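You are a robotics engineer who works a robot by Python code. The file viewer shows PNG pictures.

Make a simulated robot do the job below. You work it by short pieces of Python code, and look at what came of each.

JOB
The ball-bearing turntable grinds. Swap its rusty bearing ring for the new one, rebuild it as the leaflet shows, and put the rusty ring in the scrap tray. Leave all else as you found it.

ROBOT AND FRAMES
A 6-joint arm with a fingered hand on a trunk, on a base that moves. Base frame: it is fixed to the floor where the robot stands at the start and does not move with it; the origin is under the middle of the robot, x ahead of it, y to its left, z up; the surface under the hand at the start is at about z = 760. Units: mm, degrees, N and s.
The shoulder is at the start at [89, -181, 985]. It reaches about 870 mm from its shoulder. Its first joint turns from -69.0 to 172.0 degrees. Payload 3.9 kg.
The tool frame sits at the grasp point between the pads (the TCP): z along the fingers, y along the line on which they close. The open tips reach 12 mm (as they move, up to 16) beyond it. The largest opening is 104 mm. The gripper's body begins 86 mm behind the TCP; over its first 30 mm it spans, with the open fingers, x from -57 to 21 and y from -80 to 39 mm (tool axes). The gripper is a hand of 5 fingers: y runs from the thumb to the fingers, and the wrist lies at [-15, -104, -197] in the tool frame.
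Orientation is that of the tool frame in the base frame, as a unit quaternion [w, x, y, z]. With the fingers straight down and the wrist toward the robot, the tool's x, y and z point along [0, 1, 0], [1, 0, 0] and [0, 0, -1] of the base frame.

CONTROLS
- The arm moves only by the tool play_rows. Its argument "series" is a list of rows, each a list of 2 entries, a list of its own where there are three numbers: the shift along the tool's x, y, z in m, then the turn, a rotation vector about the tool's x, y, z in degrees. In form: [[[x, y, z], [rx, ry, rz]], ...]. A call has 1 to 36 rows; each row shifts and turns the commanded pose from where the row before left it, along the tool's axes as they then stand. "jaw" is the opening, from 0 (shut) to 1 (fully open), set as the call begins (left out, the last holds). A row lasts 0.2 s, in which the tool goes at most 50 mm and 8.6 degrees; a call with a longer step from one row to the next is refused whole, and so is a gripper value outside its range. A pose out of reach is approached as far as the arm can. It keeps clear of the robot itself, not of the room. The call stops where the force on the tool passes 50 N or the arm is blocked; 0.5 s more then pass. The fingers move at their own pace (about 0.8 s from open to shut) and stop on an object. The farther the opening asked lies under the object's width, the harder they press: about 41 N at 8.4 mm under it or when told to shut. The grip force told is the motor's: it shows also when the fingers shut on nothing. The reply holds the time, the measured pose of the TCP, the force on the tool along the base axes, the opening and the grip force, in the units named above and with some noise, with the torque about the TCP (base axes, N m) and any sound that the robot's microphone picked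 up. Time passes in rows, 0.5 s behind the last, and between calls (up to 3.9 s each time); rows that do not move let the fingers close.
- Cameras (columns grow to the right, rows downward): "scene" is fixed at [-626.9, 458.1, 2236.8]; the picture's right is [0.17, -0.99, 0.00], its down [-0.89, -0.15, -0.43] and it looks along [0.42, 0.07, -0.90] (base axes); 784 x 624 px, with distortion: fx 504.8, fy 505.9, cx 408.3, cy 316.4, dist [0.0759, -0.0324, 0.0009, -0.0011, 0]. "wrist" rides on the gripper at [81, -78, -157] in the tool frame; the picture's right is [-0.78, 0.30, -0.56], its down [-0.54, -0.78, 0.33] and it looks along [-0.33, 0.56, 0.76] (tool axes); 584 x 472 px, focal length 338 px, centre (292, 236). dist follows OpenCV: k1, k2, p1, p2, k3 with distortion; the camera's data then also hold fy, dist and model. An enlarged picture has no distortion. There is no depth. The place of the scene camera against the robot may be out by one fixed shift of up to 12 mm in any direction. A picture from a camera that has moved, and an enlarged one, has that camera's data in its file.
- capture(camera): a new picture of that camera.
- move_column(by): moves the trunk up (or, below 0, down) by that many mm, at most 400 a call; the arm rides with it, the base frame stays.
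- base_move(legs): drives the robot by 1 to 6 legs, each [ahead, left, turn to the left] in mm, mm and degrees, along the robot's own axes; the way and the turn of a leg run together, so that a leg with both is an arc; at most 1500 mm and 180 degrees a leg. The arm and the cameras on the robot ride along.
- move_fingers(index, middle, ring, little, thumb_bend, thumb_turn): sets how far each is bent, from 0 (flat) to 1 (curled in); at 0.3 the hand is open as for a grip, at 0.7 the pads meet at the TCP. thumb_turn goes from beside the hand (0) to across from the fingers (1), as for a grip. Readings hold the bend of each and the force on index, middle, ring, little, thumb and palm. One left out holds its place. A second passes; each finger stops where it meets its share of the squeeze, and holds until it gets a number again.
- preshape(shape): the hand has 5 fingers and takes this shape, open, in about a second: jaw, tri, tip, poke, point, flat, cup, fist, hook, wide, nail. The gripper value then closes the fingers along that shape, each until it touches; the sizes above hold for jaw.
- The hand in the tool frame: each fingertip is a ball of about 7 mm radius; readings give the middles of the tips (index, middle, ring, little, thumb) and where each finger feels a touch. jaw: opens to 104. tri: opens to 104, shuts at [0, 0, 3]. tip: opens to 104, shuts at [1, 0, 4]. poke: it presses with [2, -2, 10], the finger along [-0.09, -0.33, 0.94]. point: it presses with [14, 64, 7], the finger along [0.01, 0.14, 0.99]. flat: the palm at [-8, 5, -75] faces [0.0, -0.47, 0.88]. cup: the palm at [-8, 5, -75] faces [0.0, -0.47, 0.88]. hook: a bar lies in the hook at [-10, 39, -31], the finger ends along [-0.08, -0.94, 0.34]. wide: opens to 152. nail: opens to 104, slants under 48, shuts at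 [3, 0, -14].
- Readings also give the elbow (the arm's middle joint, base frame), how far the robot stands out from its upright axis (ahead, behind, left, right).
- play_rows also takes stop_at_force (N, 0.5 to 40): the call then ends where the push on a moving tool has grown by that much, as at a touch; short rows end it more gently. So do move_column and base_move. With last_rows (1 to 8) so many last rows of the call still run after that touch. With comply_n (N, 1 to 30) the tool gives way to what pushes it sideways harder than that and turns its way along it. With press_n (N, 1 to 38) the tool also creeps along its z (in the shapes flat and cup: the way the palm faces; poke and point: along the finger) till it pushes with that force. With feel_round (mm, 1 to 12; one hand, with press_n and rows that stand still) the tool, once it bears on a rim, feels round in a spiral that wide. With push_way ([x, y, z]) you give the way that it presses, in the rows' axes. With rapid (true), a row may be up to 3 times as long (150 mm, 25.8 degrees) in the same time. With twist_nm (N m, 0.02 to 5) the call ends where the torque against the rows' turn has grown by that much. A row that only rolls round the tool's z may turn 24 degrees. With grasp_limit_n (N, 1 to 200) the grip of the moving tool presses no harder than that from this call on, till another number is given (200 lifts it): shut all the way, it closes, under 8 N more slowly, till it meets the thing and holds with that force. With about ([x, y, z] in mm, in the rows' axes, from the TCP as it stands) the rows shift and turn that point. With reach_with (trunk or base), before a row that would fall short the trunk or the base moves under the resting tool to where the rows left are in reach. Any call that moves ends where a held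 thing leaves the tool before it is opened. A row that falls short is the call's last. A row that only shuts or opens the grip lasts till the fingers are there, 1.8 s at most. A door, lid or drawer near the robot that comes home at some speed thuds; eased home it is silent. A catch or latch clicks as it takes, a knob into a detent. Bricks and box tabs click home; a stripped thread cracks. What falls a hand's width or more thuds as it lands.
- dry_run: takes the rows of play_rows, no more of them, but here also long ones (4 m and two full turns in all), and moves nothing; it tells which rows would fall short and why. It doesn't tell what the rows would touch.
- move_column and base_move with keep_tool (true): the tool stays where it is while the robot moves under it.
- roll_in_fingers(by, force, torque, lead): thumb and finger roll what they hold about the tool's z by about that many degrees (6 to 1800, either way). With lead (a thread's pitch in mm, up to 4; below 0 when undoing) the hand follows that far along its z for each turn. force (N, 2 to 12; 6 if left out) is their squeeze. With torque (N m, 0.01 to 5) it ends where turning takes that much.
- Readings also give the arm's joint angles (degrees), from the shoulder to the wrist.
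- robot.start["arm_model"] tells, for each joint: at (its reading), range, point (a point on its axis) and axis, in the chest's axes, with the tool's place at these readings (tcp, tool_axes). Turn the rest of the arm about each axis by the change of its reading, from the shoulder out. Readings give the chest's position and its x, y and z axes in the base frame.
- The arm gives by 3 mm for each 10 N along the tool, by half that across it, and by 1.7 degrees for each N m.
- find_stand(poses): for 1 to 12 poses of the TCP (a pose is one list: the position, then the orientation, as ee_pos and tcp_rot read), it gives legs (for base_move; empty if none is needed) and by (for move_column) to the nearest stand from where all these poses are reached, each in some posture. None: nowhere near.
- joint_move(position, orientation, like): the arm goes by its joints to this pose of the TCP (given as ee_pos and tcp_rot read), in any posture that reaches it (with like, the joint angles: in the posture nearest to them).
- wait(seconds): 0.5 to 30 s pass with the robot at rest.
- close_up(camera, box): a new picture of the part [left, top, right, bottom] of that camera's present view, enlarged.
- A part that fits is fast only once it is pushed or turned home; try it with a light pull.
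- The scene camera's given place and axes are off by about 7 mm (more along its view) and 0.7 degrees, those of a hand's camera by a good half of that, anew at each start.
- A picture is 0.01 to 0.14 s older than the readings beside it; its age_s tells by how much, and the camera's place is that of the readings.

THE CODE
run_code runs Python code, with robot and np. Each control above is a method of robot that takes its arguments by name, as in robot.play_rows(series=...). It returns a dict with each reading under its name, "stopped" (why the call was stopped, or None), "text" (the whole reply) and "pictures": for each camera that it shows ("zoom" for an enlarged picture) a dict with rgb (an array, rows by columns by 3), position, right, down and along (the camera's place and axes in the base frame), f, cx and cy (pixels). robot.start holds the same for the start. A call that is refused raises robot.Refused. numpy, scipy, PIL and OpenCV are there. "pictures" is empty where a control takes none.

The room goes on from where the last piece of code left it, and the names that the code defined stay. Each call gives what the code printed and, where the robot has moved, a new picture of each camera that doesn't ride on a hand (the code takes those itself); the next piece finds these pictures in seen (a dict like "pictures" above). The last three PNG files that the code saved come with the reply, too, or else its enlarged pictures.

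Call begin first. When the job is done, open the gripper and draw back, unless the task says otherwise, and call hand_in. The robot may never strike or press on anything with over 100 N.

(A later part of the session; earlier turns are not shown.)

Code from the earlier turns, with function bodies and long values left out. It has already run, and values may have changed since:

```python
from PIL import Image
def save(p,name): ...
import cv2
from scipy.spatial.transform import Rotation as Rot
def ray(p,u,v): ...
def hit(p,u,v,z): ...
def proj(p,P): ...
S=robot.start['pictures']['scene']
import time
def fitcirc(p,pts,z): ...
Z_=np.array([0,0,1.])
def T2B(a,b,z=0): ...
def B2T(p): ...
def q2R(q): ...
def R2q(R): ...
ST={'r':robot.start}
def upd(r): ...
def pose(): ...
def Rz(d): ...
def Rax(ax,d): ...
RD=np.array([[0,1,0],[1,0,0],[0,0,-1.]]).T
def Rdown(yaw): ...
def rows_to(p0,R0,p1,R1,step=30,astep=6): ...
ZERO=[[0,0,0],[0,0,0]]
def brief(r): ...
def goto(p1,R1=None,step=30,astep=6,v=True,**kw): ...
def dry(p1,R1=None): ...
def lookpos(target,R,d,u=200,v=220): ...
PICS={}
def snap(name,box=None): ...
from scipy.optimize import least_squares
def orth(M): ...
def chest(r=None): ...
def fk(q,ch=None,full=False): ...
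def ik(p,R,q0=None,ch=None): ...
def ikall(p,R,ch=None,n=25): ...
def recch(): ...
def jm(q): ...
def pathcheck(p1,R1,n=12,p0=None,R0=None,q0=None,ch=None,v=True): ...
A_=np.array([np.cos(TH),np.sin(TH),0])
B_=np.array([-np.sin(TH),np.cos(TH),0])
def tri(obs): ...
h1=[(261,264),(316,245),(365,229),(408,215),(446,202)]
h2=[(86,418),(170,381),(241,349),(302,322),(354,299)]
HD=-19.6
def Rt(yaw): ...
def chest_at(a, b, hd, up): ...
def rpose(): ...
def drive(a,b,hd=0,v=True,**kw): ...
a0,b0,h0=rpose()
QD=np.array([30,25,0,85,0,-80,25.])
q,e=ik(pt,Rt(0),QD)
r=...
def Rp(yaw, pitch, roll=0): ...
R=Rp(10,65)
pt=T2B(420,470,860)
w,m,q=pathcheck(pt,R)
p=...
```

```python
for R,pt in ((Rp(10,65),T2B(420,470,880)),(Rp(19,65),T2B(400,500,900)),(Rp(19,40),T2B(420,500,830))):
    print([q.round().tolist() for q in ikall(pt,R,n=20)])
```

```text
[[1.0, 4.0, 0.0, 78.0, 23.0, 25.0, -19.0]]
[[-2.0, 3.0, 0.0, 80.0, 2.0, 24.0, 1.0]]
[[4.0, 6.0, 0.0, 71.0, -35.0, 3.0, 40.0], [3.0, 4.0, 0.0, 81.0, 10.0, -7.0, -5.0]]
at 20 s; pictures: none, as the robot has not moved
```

```python
def jmove(pt,R,q0=None,v=True):
    q,e=ik(pt,R,q0)
    if e>1: print('no ik',q,e); return None
    r=upd(robot.joint_move(position=[float(x) for x in pt],orientation=R2q(R),like=q.tolist()))
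    if v: brief(r); print(r['joint angles'])
    return r
def zoomat(name,P,half=60):
    p=robot.capture(camera='wrist')['pictures']['wrist']; uv=proj(p,P)[0]
    w=half; h=half*472/584
    u=np.clip(uv[0],w,584-w); v=np.clip(uv[1],h,472-h)
    return snap(name,[u-w,v-h,u+w,v+h])
jmove(T2B(400,500,900),Rp(19,65),[-2,3,0,80,2,24,1])
goto(T2B(400,500,865))
snap('side1'); zoomat('side1z',T2B(784,532,815),65);
```

```text
t 24.6 pos [544.8 335.9 900.3] z-ax [ 0.91 -0.01 -0.42] F [0.2, -1.2, -0.2] T [0.02, -0.01, 0.0] w 103.6 gf 0.1 stop: None
[-2.0, 3.2, 0.0, 81.0, 2.3, 23.3, 1.2]
t 25.6 pos [542.6 337.4 864.5] z-ax [ 0.91 -0.01 -0.42] F [-1.1, 0.6, -0.1] T [0.02, 0.0, -0.01] w 103.6 gf 0.1 stop: None
at 26 s; pictures: scene, side1.png, side1z.png
```

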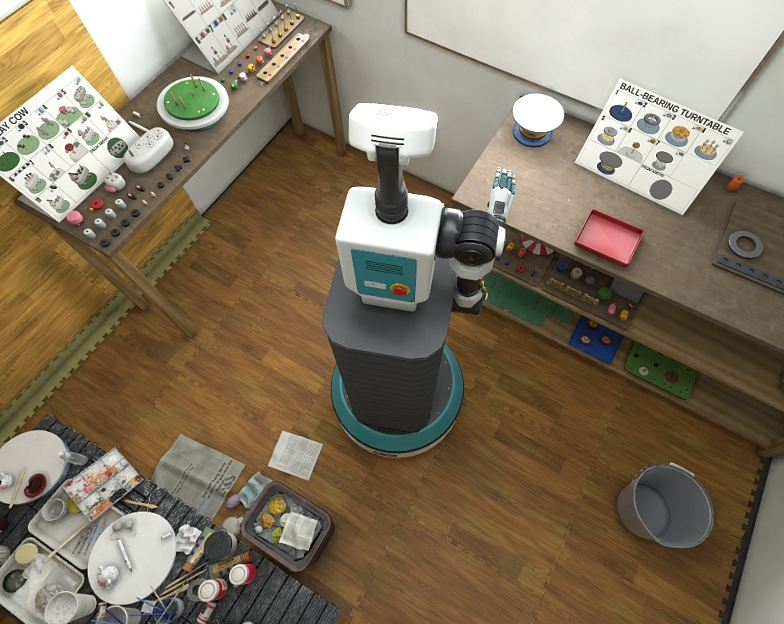

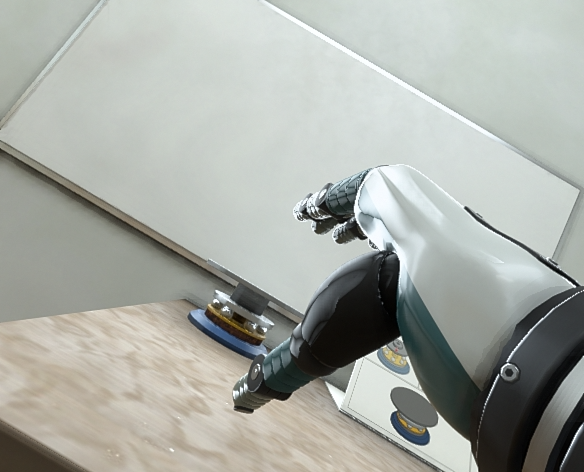

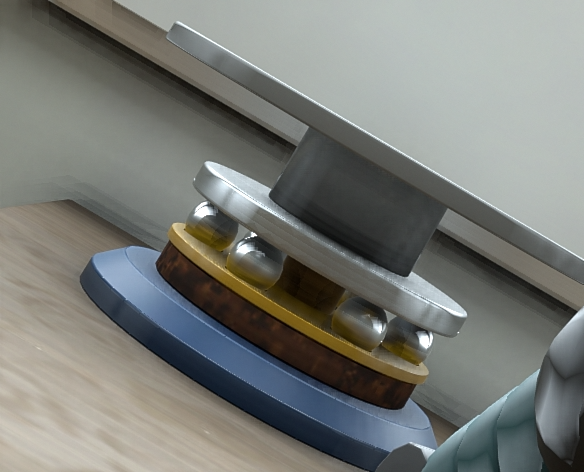

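```python
from PIL import ImageDraw
def planeview(p,c,ex,ey,hw,hh,s,name,grid=10,lab=None):
    c=np.array(c,float); W=int(2*hw*s); H=int(2*hh*s)
    xs=(np.arange(W)+.5)/s-hw; ys=hh-(np.arange(H)+.5)/s
    X,Y=np.meshgrid(xs,ys); P=c+X[...,None]*ex+Y[...,None]*ey
    uv=proj(p,P.reshape(-1,3)).reshape(H,W,2).astype(np.float32)
    im=cv2.remap(np.asarray(p['rgb']).astype('uint8'),uv[...,0]-.5,uv[...,1]-.5,cv2.INTER_CUBIC)
    I=Image.fromarray(im); d=ImageDraw.Draw(I,'RGBA'); l0=lab or (0,0)
    if grid:
        for x in np.arange(np.ceil((l0[0]-hw)/grid)*grid,l0[0]+hw,grid):
            u=(x-l0[0]+hw)*s; d.line([u,0,u,H],fill=(255,0,0,55)); 
            if round(x/grid)%2==0: d.text((u+1,0),str(int(x)),fill=(255,255,0,255))
        for y in np.arange(np.ceil((l0[1]-hh)/grid)*grid,l0[1]+hh,grid):
            v=(hh-(y-l0[1]))*s; d.line([0,v,W,v],fill=(255,0,0,55)); d.text((0,v-10),str(int(y)),fill=(255,255,0,255))
    if name: I.save(name+'.png')
    return im
def sideview(p,c,hw,hh,s,name,grid=10):
    c=np.array(c,float); d=c-p['position']; d[2]=0; d/=np.linalg.norm(d); ex=np.cross(d,Z_)
    return planeview(p,c,ex,Z_,hw,hh,s,name,grid,(0,c[2]))
def topview(p,c,hw,hh,s,name,grid=10):
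    t=B2T(c); return planeview(p,c,-B_,A_,hw,hh,s,name,grid,(-t[1],t[0]))
print(B2T(PICS['side1z']['position']))
sideview(PICS['side1z'],T2B(784,532,810),110,70,5,'a');
```

```text
[206.94 518.56 860.9 ]
at 26 s; pictures: a.png
```

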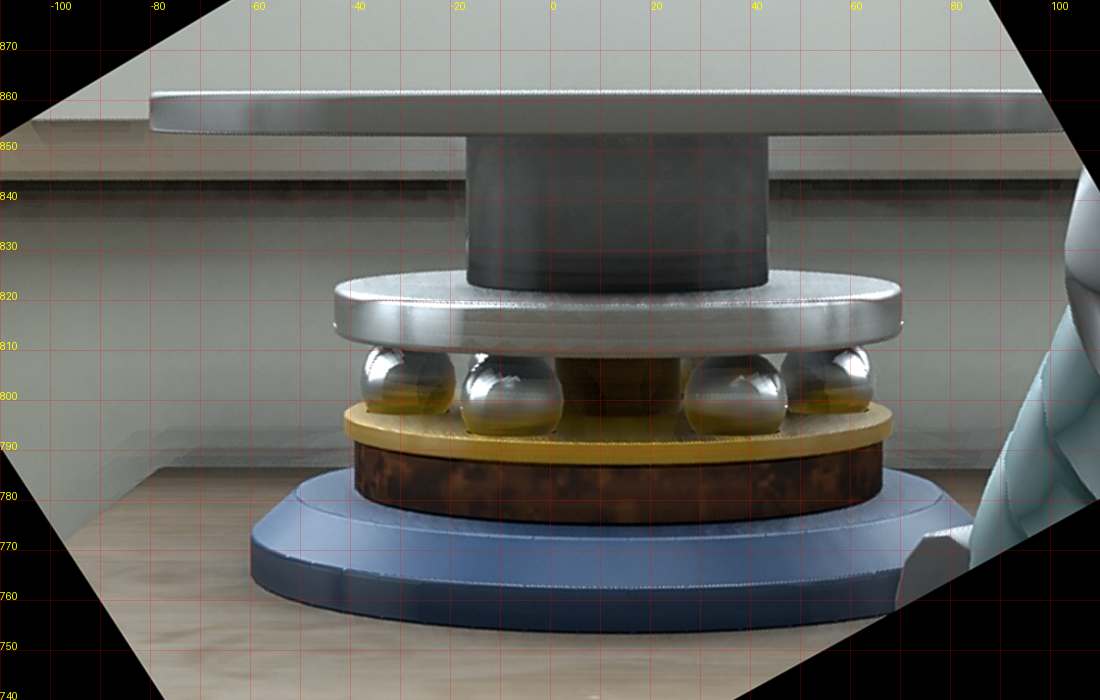

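```python
goto(T2B(400,500,900),v=False)
FK={}
for b in (0,0.15,0.3,0.45,0.55,0.62,0.7,0.8,0.9,1.0):
    r=upd(robot.move_fingers(index=b,middle=b,ring=b,little=b,thumb_bend=0.1,thumb_turn=0.97)); FK[('f',b)]=r['fingertips']; print(b,r['bend'],r['fingertips'][:4])
for b in (0,0.15,0.3,0.45,0.55,0.62,0.7,0.8,0.9,1.0):
    r=upd(robot.move_fingers(index=.1,middle=.1,ring=.1,little=.1,thumb_bend=b,thumb_turn=0.97)); FK[('t',b)]=r['fingertips']; print(b,r['bend'],r['fingertips'][4])
r=upd(robot.move_fingers(index=0,middle=0,ring=0,little=0,thumb_bend=0,thumb_turn=0.97)); snap('a')
r=upd(robot.preshape(shape='wide')); print(r['bend'],r['fingertips'],r['grip_width']); snap('b')
r=upd(robot.preshape(shape='tip')); print(r['bend'],r['fingertips'],r['grip_width']); snap('c');
```

```text
0 [0.12, 0.01, 0.01, 0.01, 0.16, 0.92] [[9.6, 83.7, -10.9], [-10.5, 105.0, -19.9], [-32.9, 97.1, -24.1], [-52.4, 75.9, -33.9]]
0.15 [0.14, 0.15, 0.15, 0.15, 0.14, 0.92] [[8.6, 79.6, -8.2], [-10.2, 84.0, -2.9], [-30.3, 80.7, -8.8], [-48.3, 67.2, -25.6]]
0.3 [0.3, 0.3, 0.3, 0.32, 0.13, 0.92] [[6.7, 58.4, 3.6], [-10.8, 58.6, 4.2], [-28.5, 60.6, 0.3], [-43.1, 55.3, -17.8]]
0.45 [0.45, 0.45, 0.45, 0.44, 0.12, 0.92] [[5.4, 39.5, 3.7], [-11.3, 40.2, 3.1], [-28.0, 40.7, 0.2], [-43.4, 42.3, -11.5]]
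0.55 [0.55, 0.55, 0.55, 0.48, 0.11, 0.92] [[6.0, 27.1, 4.5], [-10.3, 26.5, 3.7], [-28.5, 26.2, 0.1], [-44.2, 38.0, -12.2]]
0.62 [0.62, 0.62, 0.62, 0.62, 0.11, 0.92] [[5.7, 17.9, 4.0], [-11.0, 18.2, 4.2], [-29.1, 18.5, -0.2], [-42.3, 19.8, -11.6]]
0.7 [0.7, 0.7, 0.7, 0.69, 0.11, 0.92] [[5.6, 7.1, 3.6], [-11.5, 6.9, 5.0], [-27.9, 7.0, -0.1], [-43.3, 10.2, -11.8]]
0.8 [0.8, 0.8, 0.8, 0.8, 0.11, 0.92] [[4.4, -12.0, -12.9], [-10.5, -10.9, -16.9], [-24.9, -12.1, -20.5], [-36.3, -7.6, -27.1]]
0.9 [0.9, 0.9, 0.9, 0.9, 0.1, 0.92] [[4.5, -16.1, -36.8], [-9.4, -14.3, -38.9], [-24.4, -16.9, -44.1], [-33.9, -15.4, -48.0]]
1.0 [0.99, 1.0, 1.0, 1.0, 0.1, 0.92] [[5.3, -6.2, -56.7], [-8.4, -6.7, -56.3], [-25.5, -9.6, -63.6], [-35.8, -10.0, -67.4]]
0 [0.75, 0.71, 0.73, 0.75, 0.13, 0.9] [7.4, -73.9, -5.6]
0.15 [0.33, 0.21, 0.26, 0.39, 0.19, 0.94] [4.8, -71.8, -2.9]
0.3 [0.11, 0.1, 0.1, 0.1, 0.33, 0.96] [4.4, -60.1, 2.6]
0.45 [0.11, 0.1, 0.1, 0.1, 0.04, 1.0] [3.9, -47.6, 3.4]
0.55 [0.11, 0.1, 0.1, 0.1, 0.1, 1.0] [2.2, -41.5, 4.1]
0.62 [0.11, 0.1, 0.1, 0.1, 0.34, 1.0] [5.0, -21.1, 3.9]
0.7 [0.11, 0.1, 0.1, 0.1, 0.86, 1.0] [2.2, -15.5, 4.8]
0.8 [0.11, 0.1, 0.1, 0.1, 0.94, 1.0] [4.3, -2.6, 2.4]
0.9 [0.11, 0.1, 0.1, 0.08, 1.0, 0.67] [15.5, 24.5, -18.4]
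1.0 [0.11, 0.1, 0.1, 0.08, 1.0, 0.11] [33.8, 38.3, -42.7]
[0.14, 0.14, 0.12, 0.0, 0.0, 1.0] [[7.2, 82.8, -16.0], [-10.6, 85.5, -13.6], [-29.0, 84.1, -17.1], [-46.5, 78.0, -37.6], [4.5, -84.3, -14.7]] 152.0
[0.3, 0.93, 0.94, 0.92, 0.37, 0.98] [[0.1, 59.1, 1.2], [-8.9, -2.6, -46.8], [-24.6, -7.4, -53.4], [-37.3, -7.8, -56.9], [1.1, -59.5, 0.8]] 97.0
at 53 s; pictures: scene, a.png, b.png, c.png
```

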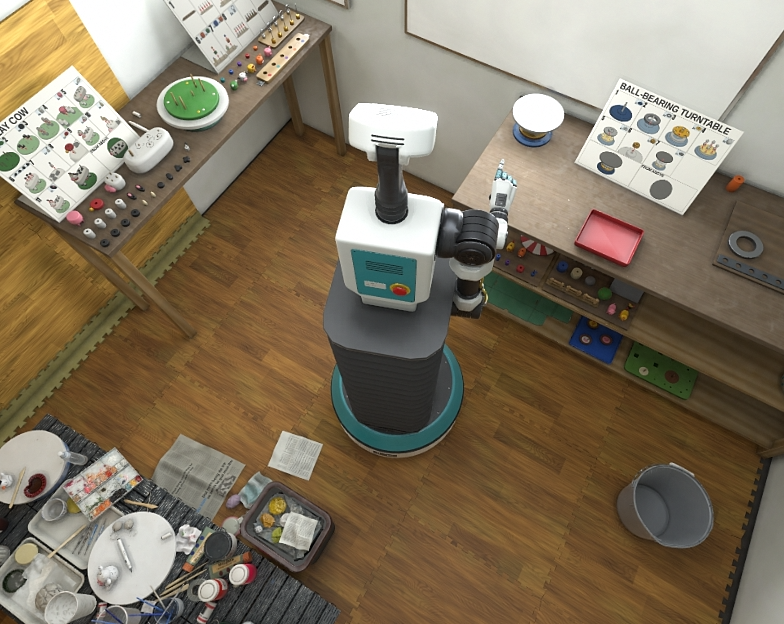

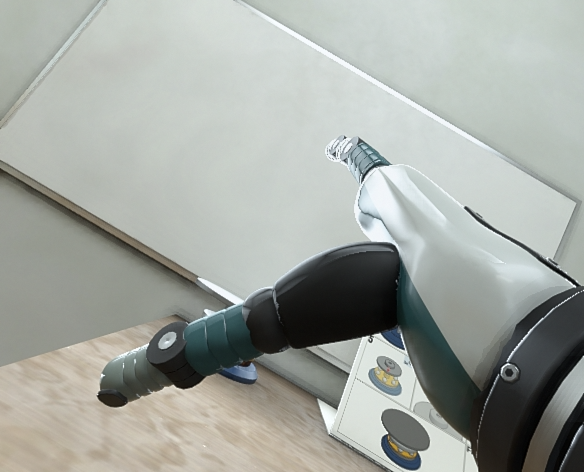

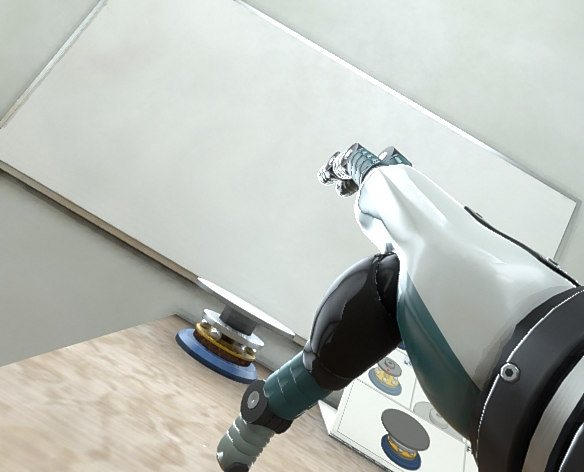

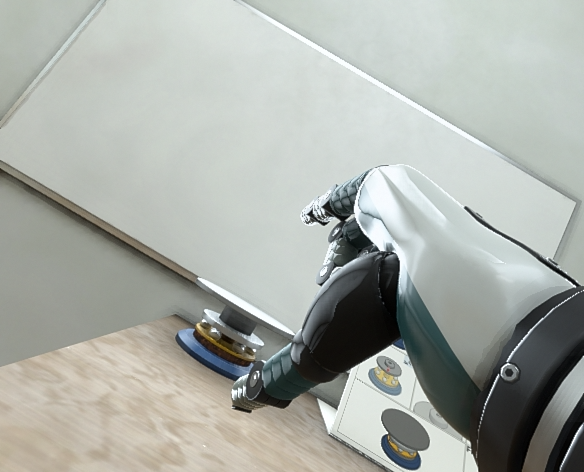

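```python
r=upd(robot.preshape(shape='jaw'))
r=upd(robot.play_rows(series=[ZERO]*5,jaw=0.08)); print(r['fingertips'],r['grip_width'])
snap('a',[220,180,420,342])
R=Rp(19,75,-90); pt=T2B(400,480,1000)
for roll in (-90,90):
    R=Rp(19,80,roll); print(roll,R[:,0],[q.round().tolist() for q in ikall(pt,R,n=15)])
```

```text
[[6.6, 11.2, 3.9], [-11.6, 11.9, 3.7], [-28.1, 12.2, 0.0], [-41.8, 12.8, -12.0], [0.4, -12.0, 3.7]] 7.5
-90 [-0.17  0.   -0.98] [[0.0, 32.0, 0.0, 86.0, -66.0, 39.0, 11.0], [-2.0, 38.0, 0.0, 110.0, 90.0, -32.0, -133.0]]
90 [ 0.17 -0.    0.98] [[-2.0, 5.0, 0.0, 114.0, 129.0, 49.0, -45.0], [-0.0, -5.0, 0.0, 92.0, -80.0, -38.0, 161.0]]
at 56 s; pictures: scene, a.png
```

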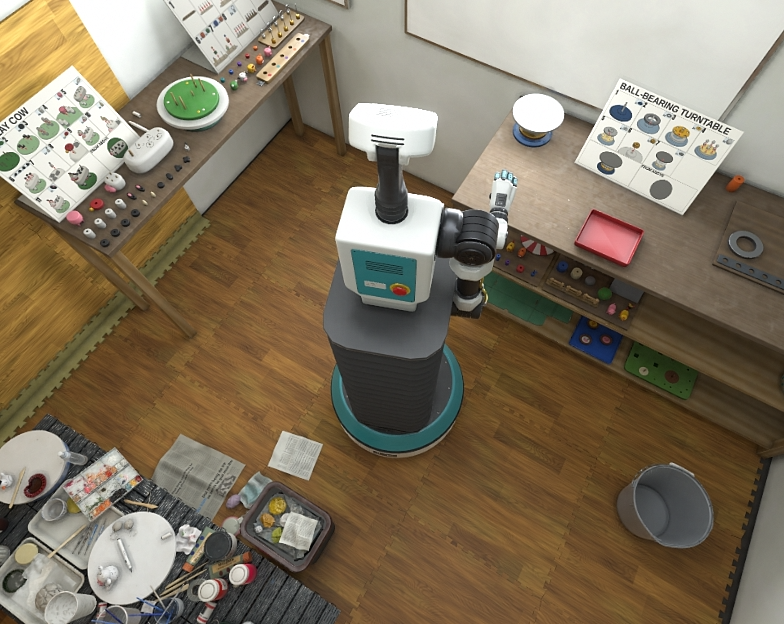

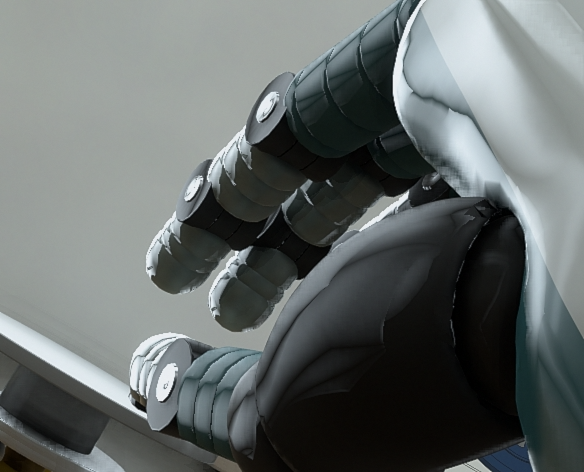

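```python
R=Rp(19,115,90); pt=T2B(380,480,1150)
print([q.round().tolist() for q in ikall(pt,R,n=15)])
jmove(pt,R,[0,5,0,110,110,49,-45])
def szoom(name,P,half=40):
    uv=proj(S,P)[0]; w=half; h=half*624/784
    u=np.clip(uv[0],w,784-w); v=np.clip(uv[1],h,624-h)
    r=robot.close_up(camera='scene',box=[int(u-w),int(v-h),int(u+w),int(v+h)]); p=r['pictures']['zoom']; PICS[name]=p; save(p,name+'.png'); return p
p0,R0=pose()
p=szoom('a',p0-R0[:,2]*80,70)
planeview(p,p0+R0@np.array([0,0,-90.]),R0[:,2],R0[:,1],130,120,4,'b',10,(-90,0));
```

```text
[[2.0, -0.0, 0.0, 97.0, -110.0, -40.0, -154.0], [-0.0, -4.0, 0.0, 121.0, 94.0, 35.0, -9.0]]
Traceback (most recent call last):
  File "code23", line 4, in <module>
    jmove(pt,R,[0,5,0,110,110,49,-45])
    ~~~~~^^^^^^^^^^^^^^^^^^^^^^^^^^^^^
  File "code19", line 5, in jmove
    r=upd(robot.joint_move(position=[float(x) for x in pt],orientation=R2q(R),like=q.tolist()))
          ~~~~~~~~~~~~~~~~^^^^^^^^^^^^^^^^^^^^^^^^^^^^^^^^^^^^^^^^^^^^^^^^^^^^^^^^^^^^^^^^^^^^
Refused: it found no way there; nothing moved
at 56 s; pictures: scene
```

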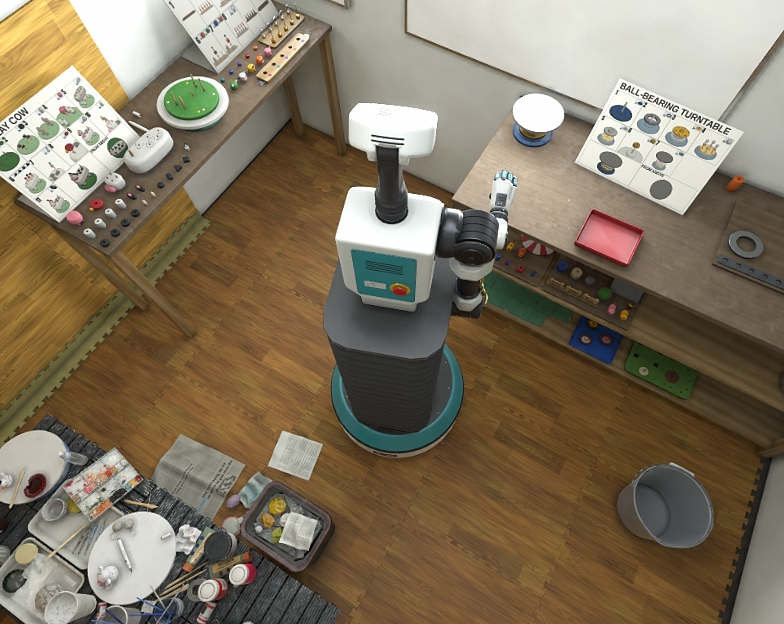

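```python
def szoom(name,P,half=40):
    uv=proj(S,P)[0]; w=half; h=half*624/784
    u=np.clip(uv[0],w,784-w); v=np.clip(uv[1],h,624-h)
    r=robot.close_up(camera='scene',box=[int(u-w),int(v-h),int(u+w),int(v+h)]); p=r['pictures']['zoom']; PICS[name]=p; save(p,name+'.png'); return p
R=Rp(19,110,90); pt=T2B(460,400,1120)
print([q.round().tolist() for q in ikall(pt,R,n=15)])
jmove(pt,R,[10,15,0,100,110,49,-45])
p0,R0=pose()
p=szoom('a',p0-R0[:,2]*80,70)
planeview(p,p0+R0@np.array([0,0,-90.]),R0[:,2],R0[:,1],130,120,4,'b',10,(-90,0));
```

```text
[[8.0, 15.0, 0.0, 84.0, -97.0, -39.0, -151.0], [6.0, 19.0, 0.0, 108.0, 112.0, 43.0, -5.0]]
t 60.2 pos [ 569.   222.1 1120.7] z-ax [ 0.94 -0.01  0.34] F [-0.2, 0.2, 0.8] T [0.04, -0.03, 0.01] w 7.5 gf 0.0 stop: None
[6.2, 18.7, 0.0, 109.1, 112.2, 43.4, -5.9]
at 60 s; pictures: scene, a.png, b.png
```

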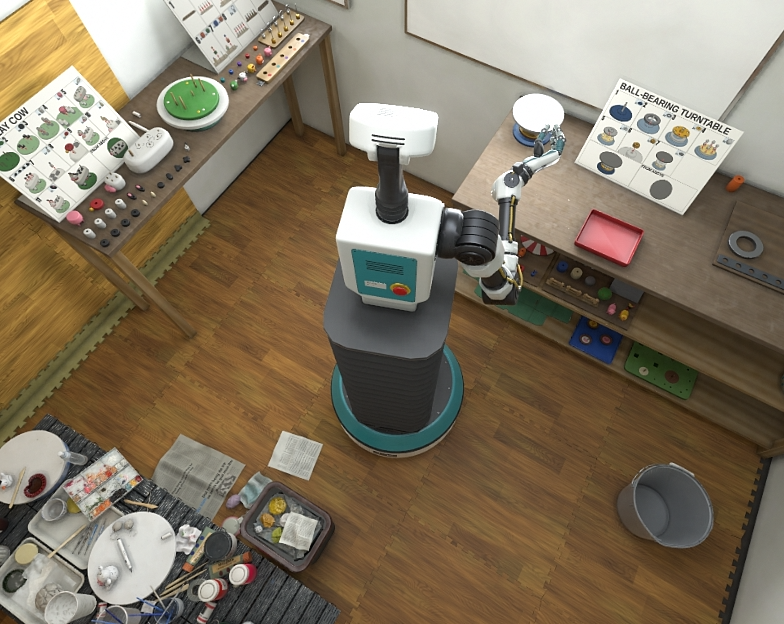

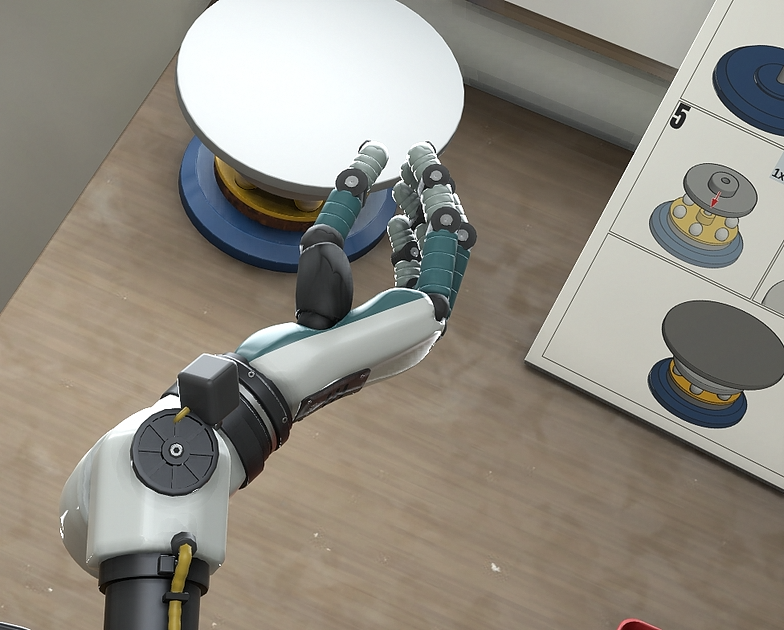

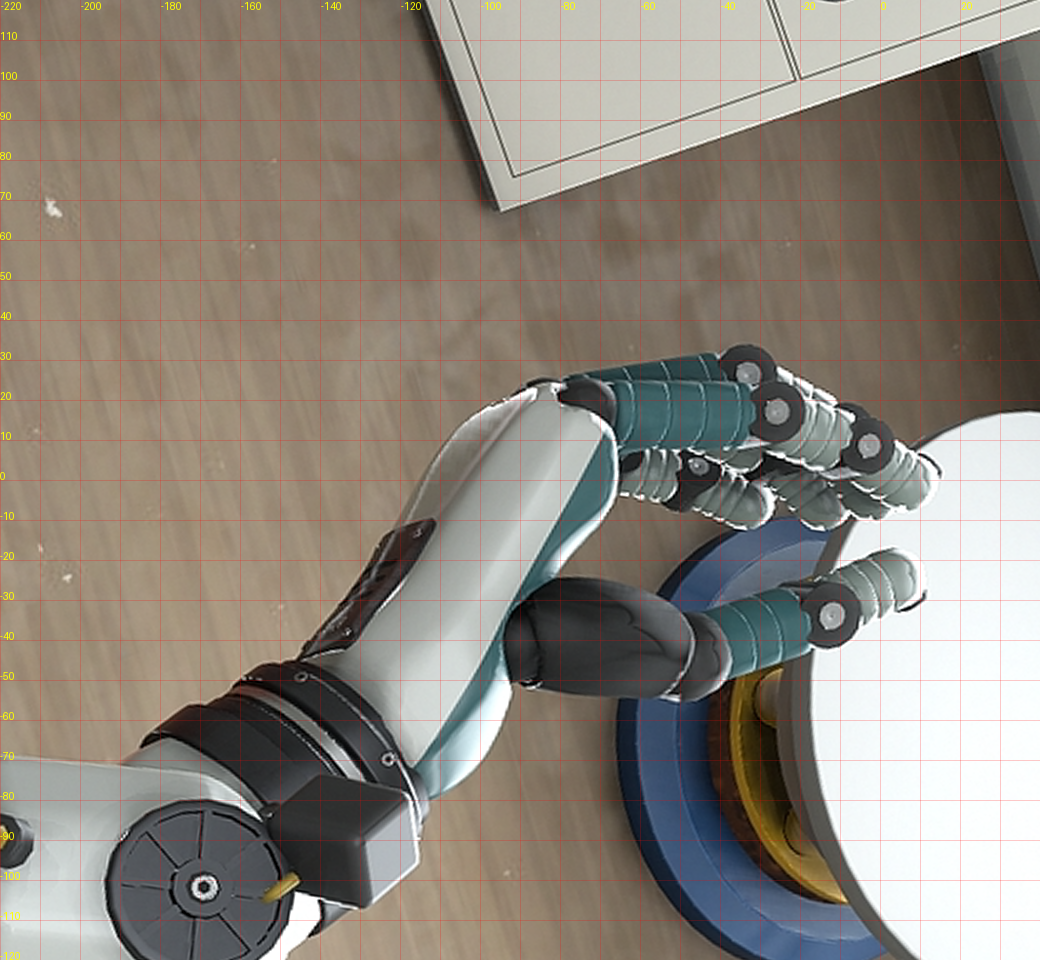

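```python
CT=np.array([784,518.])
res=[]
t0=time.time()
for up in (45,145,245):
 for hd in (0,25):
  for b in (560,680,800):
   ch=chest_at(0,b,hd,up)
   for yaw in (-40,-20,0,20,40):
    R=Rp(yaw,92,180); pt=T2B(*CT,858)-R[:,2]*52
    for q0 in ([30,15,0,70,90,30,60],[30,15,0,70,-90,30,-60],[30,15,0,70,60,-30,120],[30,15,0,70,-60,-30,-120]):
     q,e=ik(pt,R,q0,ch)
     if e<1: res.append((min(jm(q),abs(q[5]),q[3]-25,q[1]+15),up,hd,b,yaw,q.round().astype(int).tolist(),int(fk(q,ch,True)[2][2][2])))
res.sort(reverse=True)
seen_=set()
for x in res:
    if str(x[1:]) not in seen_ and len(seen_)<25: print(round(x[0]),x[1:]); seen_.add(str(x[1:]))
print(time.time()-t0)
```

```text
50 (245, 25, 560, 40, [26, 47, 0, 82, -112, 50, -27], 892)
42 (245, 25, 680, 40, [14, 62, 0, 74, -81, 42, -47], 947)
41 (245, 25, 800, -20, [21, 32, 0, 100, -7, -73, -131], 833)
39 (245, 25, 680, 20, [12, 64, 0, 91, -124, 39, 10], 957)
38 (145, 25, 800, -20, [17, 23, 0, 79, -18, -54, -127], 921)
38 (245, 25, 800, 0, [1, 59, 0, 106, 17, -50, -126], 926)
38 (245, 0, 800, 40, [55, 24, 0, 63, 59, -74, 131], 911)
38 (245, 0, 800, 20, [44, 28, 0, 66, -126, 57, -37], 878)
37 (145, 25, 560, 40, [23, 34, 0, 62, -109, 42, -49], 961)
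36 (145, 25, 800, 40, [16, 55, 0, 61, 97, -47, 123], 1033)
34 (245, 25, 800, 40, [6, 69, 0, 59, -53, 46, -73], 981)
34 (45, 25, 560, 40, [25, 21, 0, 59, 55, -39, 136], 1042)
33 (245, 25, 800, -40, [36, 18, 0, 82, -30, -81, -122], 834)
32 (245, 25, 800, 40, [-2, 83, 0, 80, 126, -32, 129], 1057)
32 (145, 25, 680, 20, [11, 45, 0, 73, -125, 32, -13], 982)
31 (245, 0, 680, 40, [51, 19, 0, 56, -121, 66, -57], 888)
30 (145, 25, 800, -40, [31, 15, 0, 60, -38, -63, -109], 940)
29 (145, 25, 680, 40, [18, 45, 0, 54, -85, 43, -67], 988)
29 (45, 25, 680, 0, [17, 14, 0, 61, -19, -29, -140], 1011)
28 (245, 25, 800, 40, [-38, 97, 0, 75, 26, 29, -117], 1107)
28 (145, 25, 800, 0, [6, 37, 0, 87, 8, -41, -144], 946)
27 (145, 0, 800, 20, [40, 13, 0, 61, 39, -50, 145], 968)
26 (145, 25, 800, 20, [4, 54, 0, 61, -86, 26, -46], 1013)
26 (145, 0, 680, 20, [38, 11, 0, 53, -137, 41, -42], 958)
26 (45, 25, 680, 40, [24, 34, 0, 51, 78, -42, 119], 1072)
14.583024978637695
at 60 s; pictures: none, as the robot has not moved
```

```python
r=upd(robot.play_rows(series=[ZERO]*4,jaw=1.0))
jmove(T2B(380,420,1020),Rt(0),QD)
r=upd(robot.move_column(by=-100)); brief(r); print(r['joint angles'],r['elbow'])
r=drive(0,520,20); print(r['joint angles'],r['elbow'],r['stands out'])
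snap('a');
```

```text
t 66.4 pos [ 499.8  267.9 1020.5] z-ax [ 0.    0.01 -1.  ] F [0.8, -0.4, -0.1] T [-0.04, 0.0, 0.01] w 102.7 gf 0.2 stop: None
[21.5, 14.1, 0.0, 112.9, 2.5, -98.7, 19.4]
t 68.2 pos [500.1 269.1 920.4] z-ax [-0.  0. -1.] F [-1.4, 0.4, 0.0] T [0.01, 0.02, 0.0] w 102.7 gf 0.0 stop: None
[22.9, 15.0, 0.0, 115.9, 3.1, -100.6, 20.0] [164.5, 326.1, 915.6]
robot [  6.53 520.34  19.4 ] tcpT [580.73 380.45 919.8 ] stop None t 70.4
[22.7, 15.0, 0.0, 115.8, 3.1, -100.1, 20.1] [336.4, 219.0, 915.7] [569.0, 302.0, 284.0, 390.0]
at 70 s; pictures: scene, a.png
```

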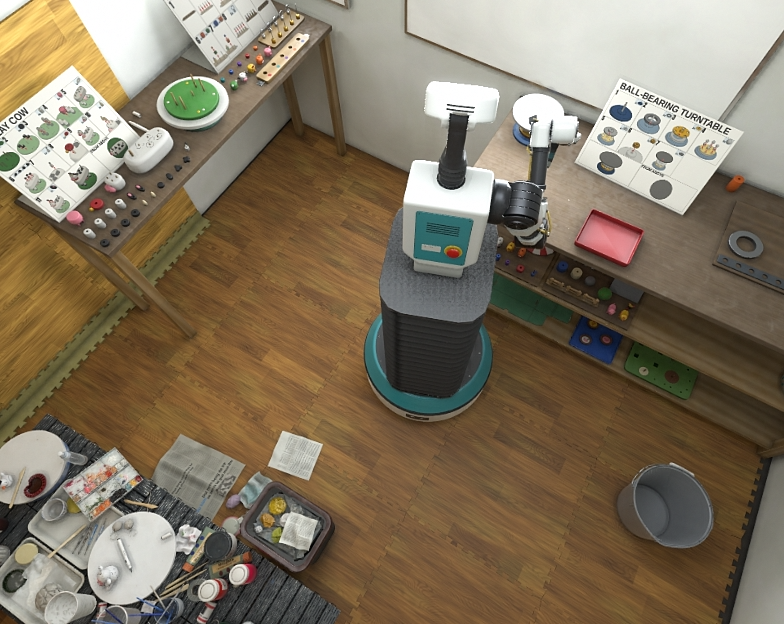

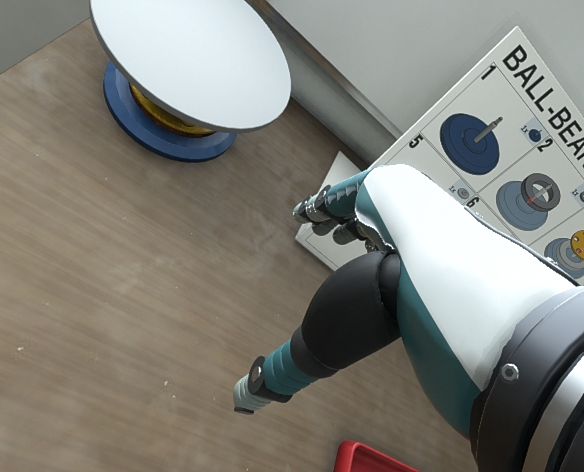

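```python
def Rg(yaw,pitch=0,side=0): return Rz(HD+yaw)@Rax([0,1,0],-pitch)@Rax([1,0,0],side)@RD
CAL=[]
views=[((580,380,900),0,0,0),((560,440,850),0,0,0),((560,380,840),40,0,0),((580,330,860),70,0,0),((540,420,860),-35,0,0),((540,380,850),-60,0,0),
       ((590,300,900),-20,15,0),((600,250,940),10,20,0),((580,340,860),20,20,20),((560,400,860),20,-5,25),((560,360,860),20,0,-25),((600,300,880),45,15,-15),((520,330,830),10,10,0)]
for i,(pt,y,pi,si) in enumerate(views):
    R=Rg(y,pi,si); P=T2B(*pt)
    w,m,q=pathcheck(P,R,v=False)
    if w>1 or m<3: print(i,'skip',w,m,q); continue
    r=goto(P,R,v=False)
    if r['stopped']: print(r['text']); break
    r=upd(robot.wait(seconds=0.5))
    p=robot.capture(camera='wrist')['pictures']['wrist']; p['pose']=pose(); CAL.append(p); print(i,B2T(pose()[0]),r['joint angles'],r['ft_force'])
M=np.vstack([np.hstack([cv2.resize(np.asarray(CAL[min(j*4+i,len(CAL)-1)]['rgb']).astype('uint8'),(292,236)) for i in range(4)]) for j in range(4)]); Image.fromarray(M).save('a.png')
```

```text
0 [576.86 379.07 898.7 ] [20.2, 14.7, 0.0, 114.9, 2.5, -96.7, 20.3] [-0.4, -0.5, 0.1]
1 [563.97 440.93 850.4 ] [17.9, -1.1, 0.0, 109.4, -12.9, -88.6, 15.6] [-0.1, 0.1, 0.5]
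2 [557.03 377.53 840.6 ] [10.0, 31.3, 0.0, 113.6, 39.4, -79.5, -6.5] [-0.1, 0.6, 0.0]
3 [582.4  332.22 858.4 ] [20.2, 43.4, 0.0, 97.8, 70.6, -84.9, -40.8] [0.1, -0.7, -1.1]
4 [539.06 419.65 860.9 ] [19.1, -8.6, 0.0, 106.1, -38.2, -95.9, 41.9] [0.0, -0.4, 0.2]
5 [540.01 377.63 849.7 ] [21.8, -3.8, 0.0, 98.7, -41.9, -105.3, 64.7] [-0.8, 0.5, 0.6]
6 [589.69 301.91 899.9 ] [9.6, 20.2, 0.0, 115.9, -14.1, -82.2, 41.2] [-0.1, -0.4, -0.7]
7 skip 16.318435417977593 23.38499088513052 [-19.76  77.42   0.   116.04  14.27 -39.02  69.2 ]
8 [580.61 339.33 860.6 ] [-10.3, 55.6, 0.0, 112.5, 54.2, -29.7, 20.7] [0.2, -0.3, 0.6]
9 [557.8 401.9 861.4] [11.8, 36.6, 0.0, 110.8, 52.6, -77.4, 23.3] [0.0, -0.2, -0.1]
10 [560.98 357.5  858.2 ] [12.1, 6.5, 0.0, 114.3, -13.7, -84.4, -11.5] [-0.1, 0.0, -0.4]
11 [598.33 300.31 880.1 ] [-6.9, 57.7, 0.0, 114.8, 43.9, -40.5, -2.5] [0.2, -0.1, 0.4]
12 [521.58 328.92 832.4 ] [-10.6, 33.7, 0.0, 124.5, 11.0, -63.8, 30.6] [-0.5, 0.4, 0.8]
at 98 s; pictures: scene, a.png
```

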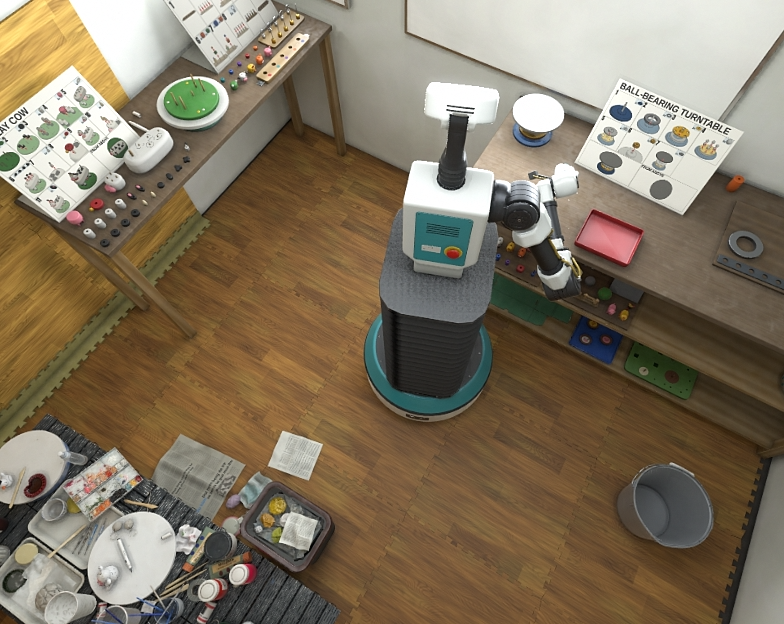

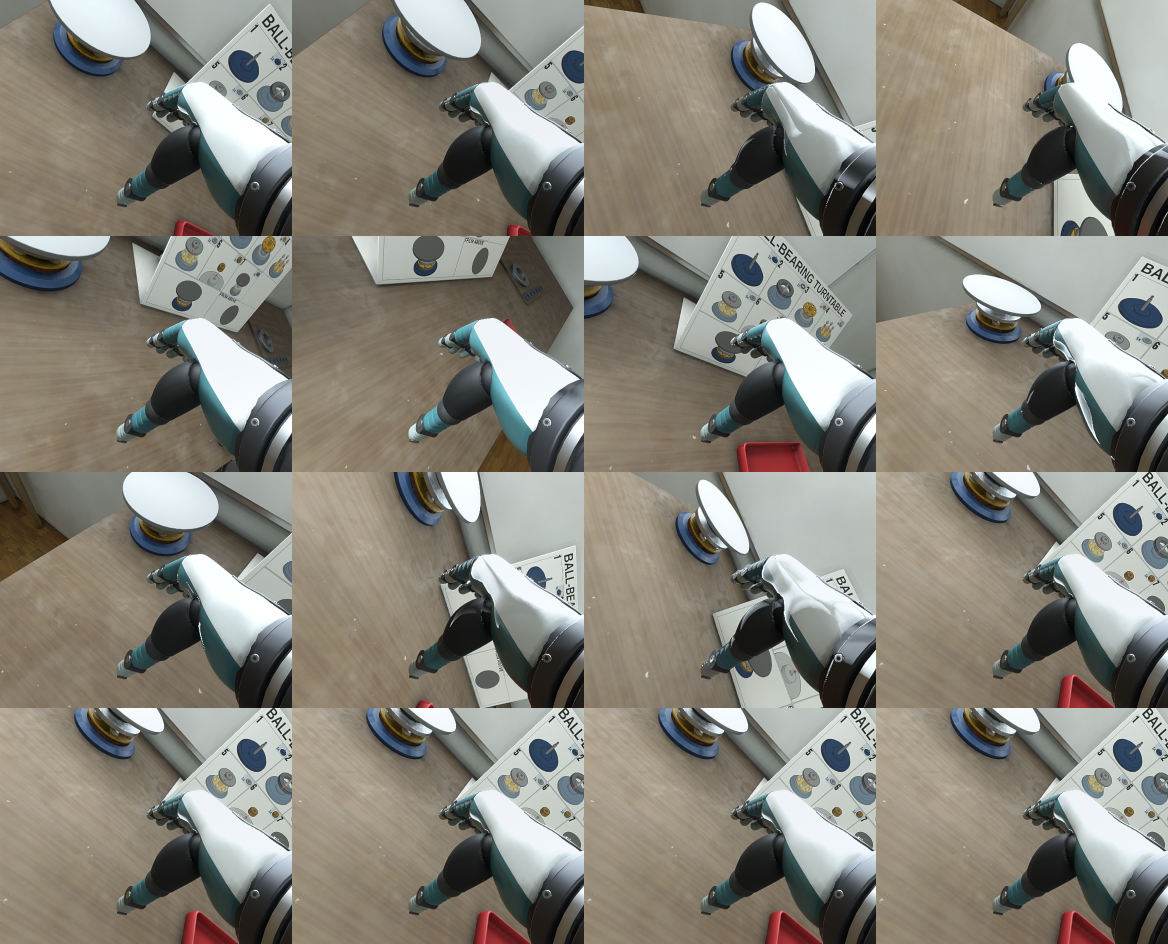

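```python
# hand mask
hm=np.zeros((472,584),np.uint8)
cv2.fillPoly(hm,[np.array([(283,205),(360,160),(410,155),(470,198),(584,272),(584,472),(460,472),(415,410),(385,350),(300,400),(240,425),(222,395),(250,345),(295,315),(320,262),(325,245),(285,230)])],1)
def rectify(p,z,c,hw,s):
    W=int(2*hw*s); xs=(np.arange(W)+.5)/s-hw; X,Y=np.meshgrid(xs,xs)
    P=T2B(c[0],c[1],z)+X[...,None]*A_+Y[...,None]*B_
    uv=proj(p,P.reshape(-1,3)).reshape(W,W,2).astype(np.float32)
    g=cv2.cvtColor(np.asarray(p['rgb']).astype('uint8'),cv2.COLOR_RGB2GRAY).astype(np.float32)
    im=cv2.remap(g,uv[...,0]-.5,uv[...,1]-.5,cv2.INTER_CUBIC)
    ok=(uv[...,0]>3)&(uv[...,0]<581)&(uv[...,1]>3)&(uv[...,1]<469)&(cv2.remap(hm,uv[...,0],uv[...,1],cv2.INTER_NEAREST)==0)&(((P-p['position'])@p['along'])>50)
    a=X+c[0]; b=Y+c[1]
    ok&=(a>375)&(a<700)&(b>235)&(b<640)
    im=cv2.GaussianBlur(im,(0,0),1.0)-cv2.GaussianBlur(im,(0,0),6)
    return im,ok,P
C0=(540,440); s=1.5; hw=210
RE=[rectify(p,762,C0,hw,s) for p in CAL]
pairs=[]; h=22; sr=14
for i in range(len(CAL)):
  for j in range(i+1,len(CAL)):
    a,oa,P=RE[i]; b,ob,_=RE[j]
    for y in range(h+sr,a.shape[0]-h-sr,25):
      for x in range(h+sr,a.shape[1]-h-sr,25):
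        if not oa[y-h:y+h+1,x-h:x+h+1].all() or not ob[y-h-sr:y+h+sr+1,x-h-sr:x+h+sr+1].all(): continue
        m=cv2.matchTemplate(b[y-h-sr:y+h+sr+1,x-h-sr:x+h+sr+1],a[y-h:y+h+1,x-h:x+h+1],cv2.TM_CCOEFF_NORMED)
        k=np.unravel_index(m.argmax(),m.shape)
        if m[k]<0.65 or min(k)==0 or max(k)==2*sr: continue
        cy=2*m[k]-m[k[0]-1,k[1]]-m[k[0]+1,k[1]]; cx=2*m[k]-m[k[0],k[1]-1]-m[k[0],k[1]+1]
        if min(cx,cy)<0.03: continue
        dy=k[0]-sr+.5*(m[k[0]+1,k[1]]-m[k[0]-1,k[1]])/cy; dx=k[1]-sr+.5*(m[k[0],k[1]+1]-m[k[0],k[1]-1])/cx
        pairs.append((i,j,proj(CAL[i],P[y,x])[0],proj(CAL[j],P[y,x]+dx/s*A_+dy/s*B_)[0]))
print(len(pairs), np.bincount([p[0] for p in pairs]+[p[1] for p in pairs]))
def camM(p): return orth(np.array([p['right'],p['down'],p['along']]).T)
I=np.array([p[0] for p in pairs]); J=np.array([p[1] for p in pairs]); UI=np.array([p[2] for p in pairs]); UJ=np.array([p[3] for p in pairs])
CM=np.array([camM(p) for p in CAL]); CP=np.array([p['position'] for p in CAL]); N=len(CAL)
def resid(x,prior=True):
    dR=Rot.from_rotvec(np.radians(x[3:6])).as_matrix(); e=x[7:].reshape(N,6)
    Ms=CM@dR@Rot.from_rotvec(np.radians(e[:,3:])).as_matrix(); Ps=CP+CM@x[:3]+e[:,:3]
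    def h_(K,U):
        d=np.einsum('nij,nj->ni',Ms[K],np.c_[(U[:,0]-292)/338.2,(U[:,1]-236)/338.2,np.ones(len(U))]); o=Ps[K]
        return (o+d*((x[6]-o[:,2])/d[:,2])[:,None])[:,:2]
    r=(h_(I,UI)-h_(J,UJ)).ravel()/0.5
    return np.r_[r,(e[:,:3]/0.4).ravel(),(e[:,3:]/0.1).ravel(),x[:3]/5,x[3:6]/0.6] if prior else r*0.5
x0=np.zeros(7+6*N); x0[6]=762
sol=least_squares(resid,x0,loss='soft_l1'); X=sol.x
print('before',np.median(np.abs(resid(x0,False))),'after',np.median(np.abs(resid(X,False))))
print(X[:7],np.sqrt(np.diag(np.linalg.inv(sol.jac.T@sol.jac)))[:7]); print(X[7:].reshape(N,6))
```

```text
1777 [329 267 348 332 288 220 107 352 246 339 382 344]
before 1.821311653213499 after 0.045308540518604445
[  1.9    4.12  -8.14   0.04  -0.08   0.01 759.71] [0.5  0.45 1.   0.08 0.06 0.09 0.92]
[[ 0.35 -0.05 -0.56  0.04 -0.1  -0.1 ]
 [ 0.86 -0.29 -0.92 -0.03 -0.    0.05]
 [-0.2   0.32  0.79  0.06  0.04  0.02]
 [ 0.13 -0.26  0.75 -0.02  0.04 -0.01]
 [ 0.1   0.24 -0.05 -0.04 -0.13 -0.06]
 [-0.44 -0.03 -0.01 -0.09  0.15  0.08]
 [-0.31  0.71  0.24 -0.03 -0.05 -0.  ]
 [-0.28  0.63  0.5   0.05 -0.    0.07]
 [-0.12 -0.34  0.13 -0.01  0.02 -0.02]
 [ 0.03 -0.1  -0.49 -0.    0.01  0.01]
 [ 0.63  0.04 -0.33  0.05 -0.03 -0.03]
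 [-0.15 -0.46 -0.03  0.02  0.04 -0.01]]
at 98 s; pictures: none, as the robot has not moved
```

```python
DT=X[:3].copy(); DR=Rot.from_rotvec(np.radians(X[3:6])).as_matrix()
def fix(p):
    if p.get('fixed'): return p
    M=camM(p); p['raw']=(np.array(p['position']),M); p['position']=np.array(p['position'])+M@DT; M=M@DR
    p['right'],p['down'],p['along']=M[:,0],M[:,1],M[:,2]; p['fixed']=True; return p
def snap(name,box=None,sv=True):
    r=robot.capture(camera='wrist') if box is None else robot.close_up(camera='wrist',box=[int(x) for x in box])
    p=fix(r['pictures']['wrist' if box is None else 'zoom']); p['pose']=pose(); p['robot']=ST['r']['robot x, y, heading']
    PICS[name]=p
    if sv: save(p,name+'.png')
    return p
def zoomat(name,P,half=60,sv=True):
    p=fix(robot.capture(camera='wrist')['pictures']['wrist']); uv=proj(p,P)[0]
    w=half; h=half*472/584
    u=np.clip(uv[0],w,584-w); v=np.clip(uv[1],h,472-h)
    return snap(name,[u-w,v-h,u+w,v+h],sv)
for k in ('board1','board1z','board2','board2z','side1','side1z'): fix(PICS[k])
for p in CAL: fix(p)
def circ(c,r,n=72,ax=None):
    t=np.linspace(0,2*np.pi,n+1); 
    e1,e2=(A_,B_) if ax is None else (np.cross(ax,B_)/np.linalg.norm(np.cross(ax,B_)),None)
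    if e2 is None: e2=np.cross(ax,e1)
    return np.array(c)+r*(np.cos(t)[:,None]*e1+np.sin(t)[:,None]*e2)
def overlay(p,name,curves=(),pts=(),sph=(),sc=1.5):
    I=Image.fromarray(np.asarray(p['rgb']).astype('uint8')); I=I.resize((int(I.width*sc),int(I.height*sc)),Image.BICUBIC); d=ImageDraw.Draw(I)
    for c in curves:
        for u,v in proj(p,c)*sc: d.ellipse([u-.8,v-.8,u+.8,v+.8],fill=(255,0,0))
    for P in pts:
        u,v=proj(p,P)[0]*sc; d.line([u-5,v,u+5,v],fill=(0,255,0)); d.line([u,v-5,u,v+5],fill=(0,255,0))
    for P,rr in sph:
        dd=np.array(P)-p['position']; dd/=np.linalg.norm(dd)
        for u,v in proj(p,circ(P,rr,30,dd))*sc: d.ellipse([u-.8,v-.8,u+.8,v+.8],fill=(255,0,255))
    I.save(name+'.png')
def tips():
    p,R=pose(); return np.array(ST['r']['fingertips'])@R.T+p
p=snap('x',[170,170,420,430],False); overlay(p,'a',sph=[(t,7) for t in tips()])
for a,b in zip(h1,h2):
    Xx,e=tri([('board1z',*a),('board2z',*b)]); print(B2T(Xx),e)
M=[]
for i in (0,2,7,8):
    M.append(topview(CAL[i],T2B(784,520,858),120,120,2,None))
Image.fromarray(np.vstack([np.hstack(M[:2]),np.hstack(M[2:])])).save('b.png')
```

```text
[ 563.36 -319.71  772.64] [0.6, 0.6]
[ 563.35 -361.05  774.03] [0.8, 0.8]
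[ 563.33 -403.13  773.8 ] [0.4, 0.4]
[ 563.25 -445.91  772.39] [0.4, 0.4]
[ 563.26 -487.53  772.98] [0.4, 0.4]
at 98 s; pictures: a.png, b.png
```

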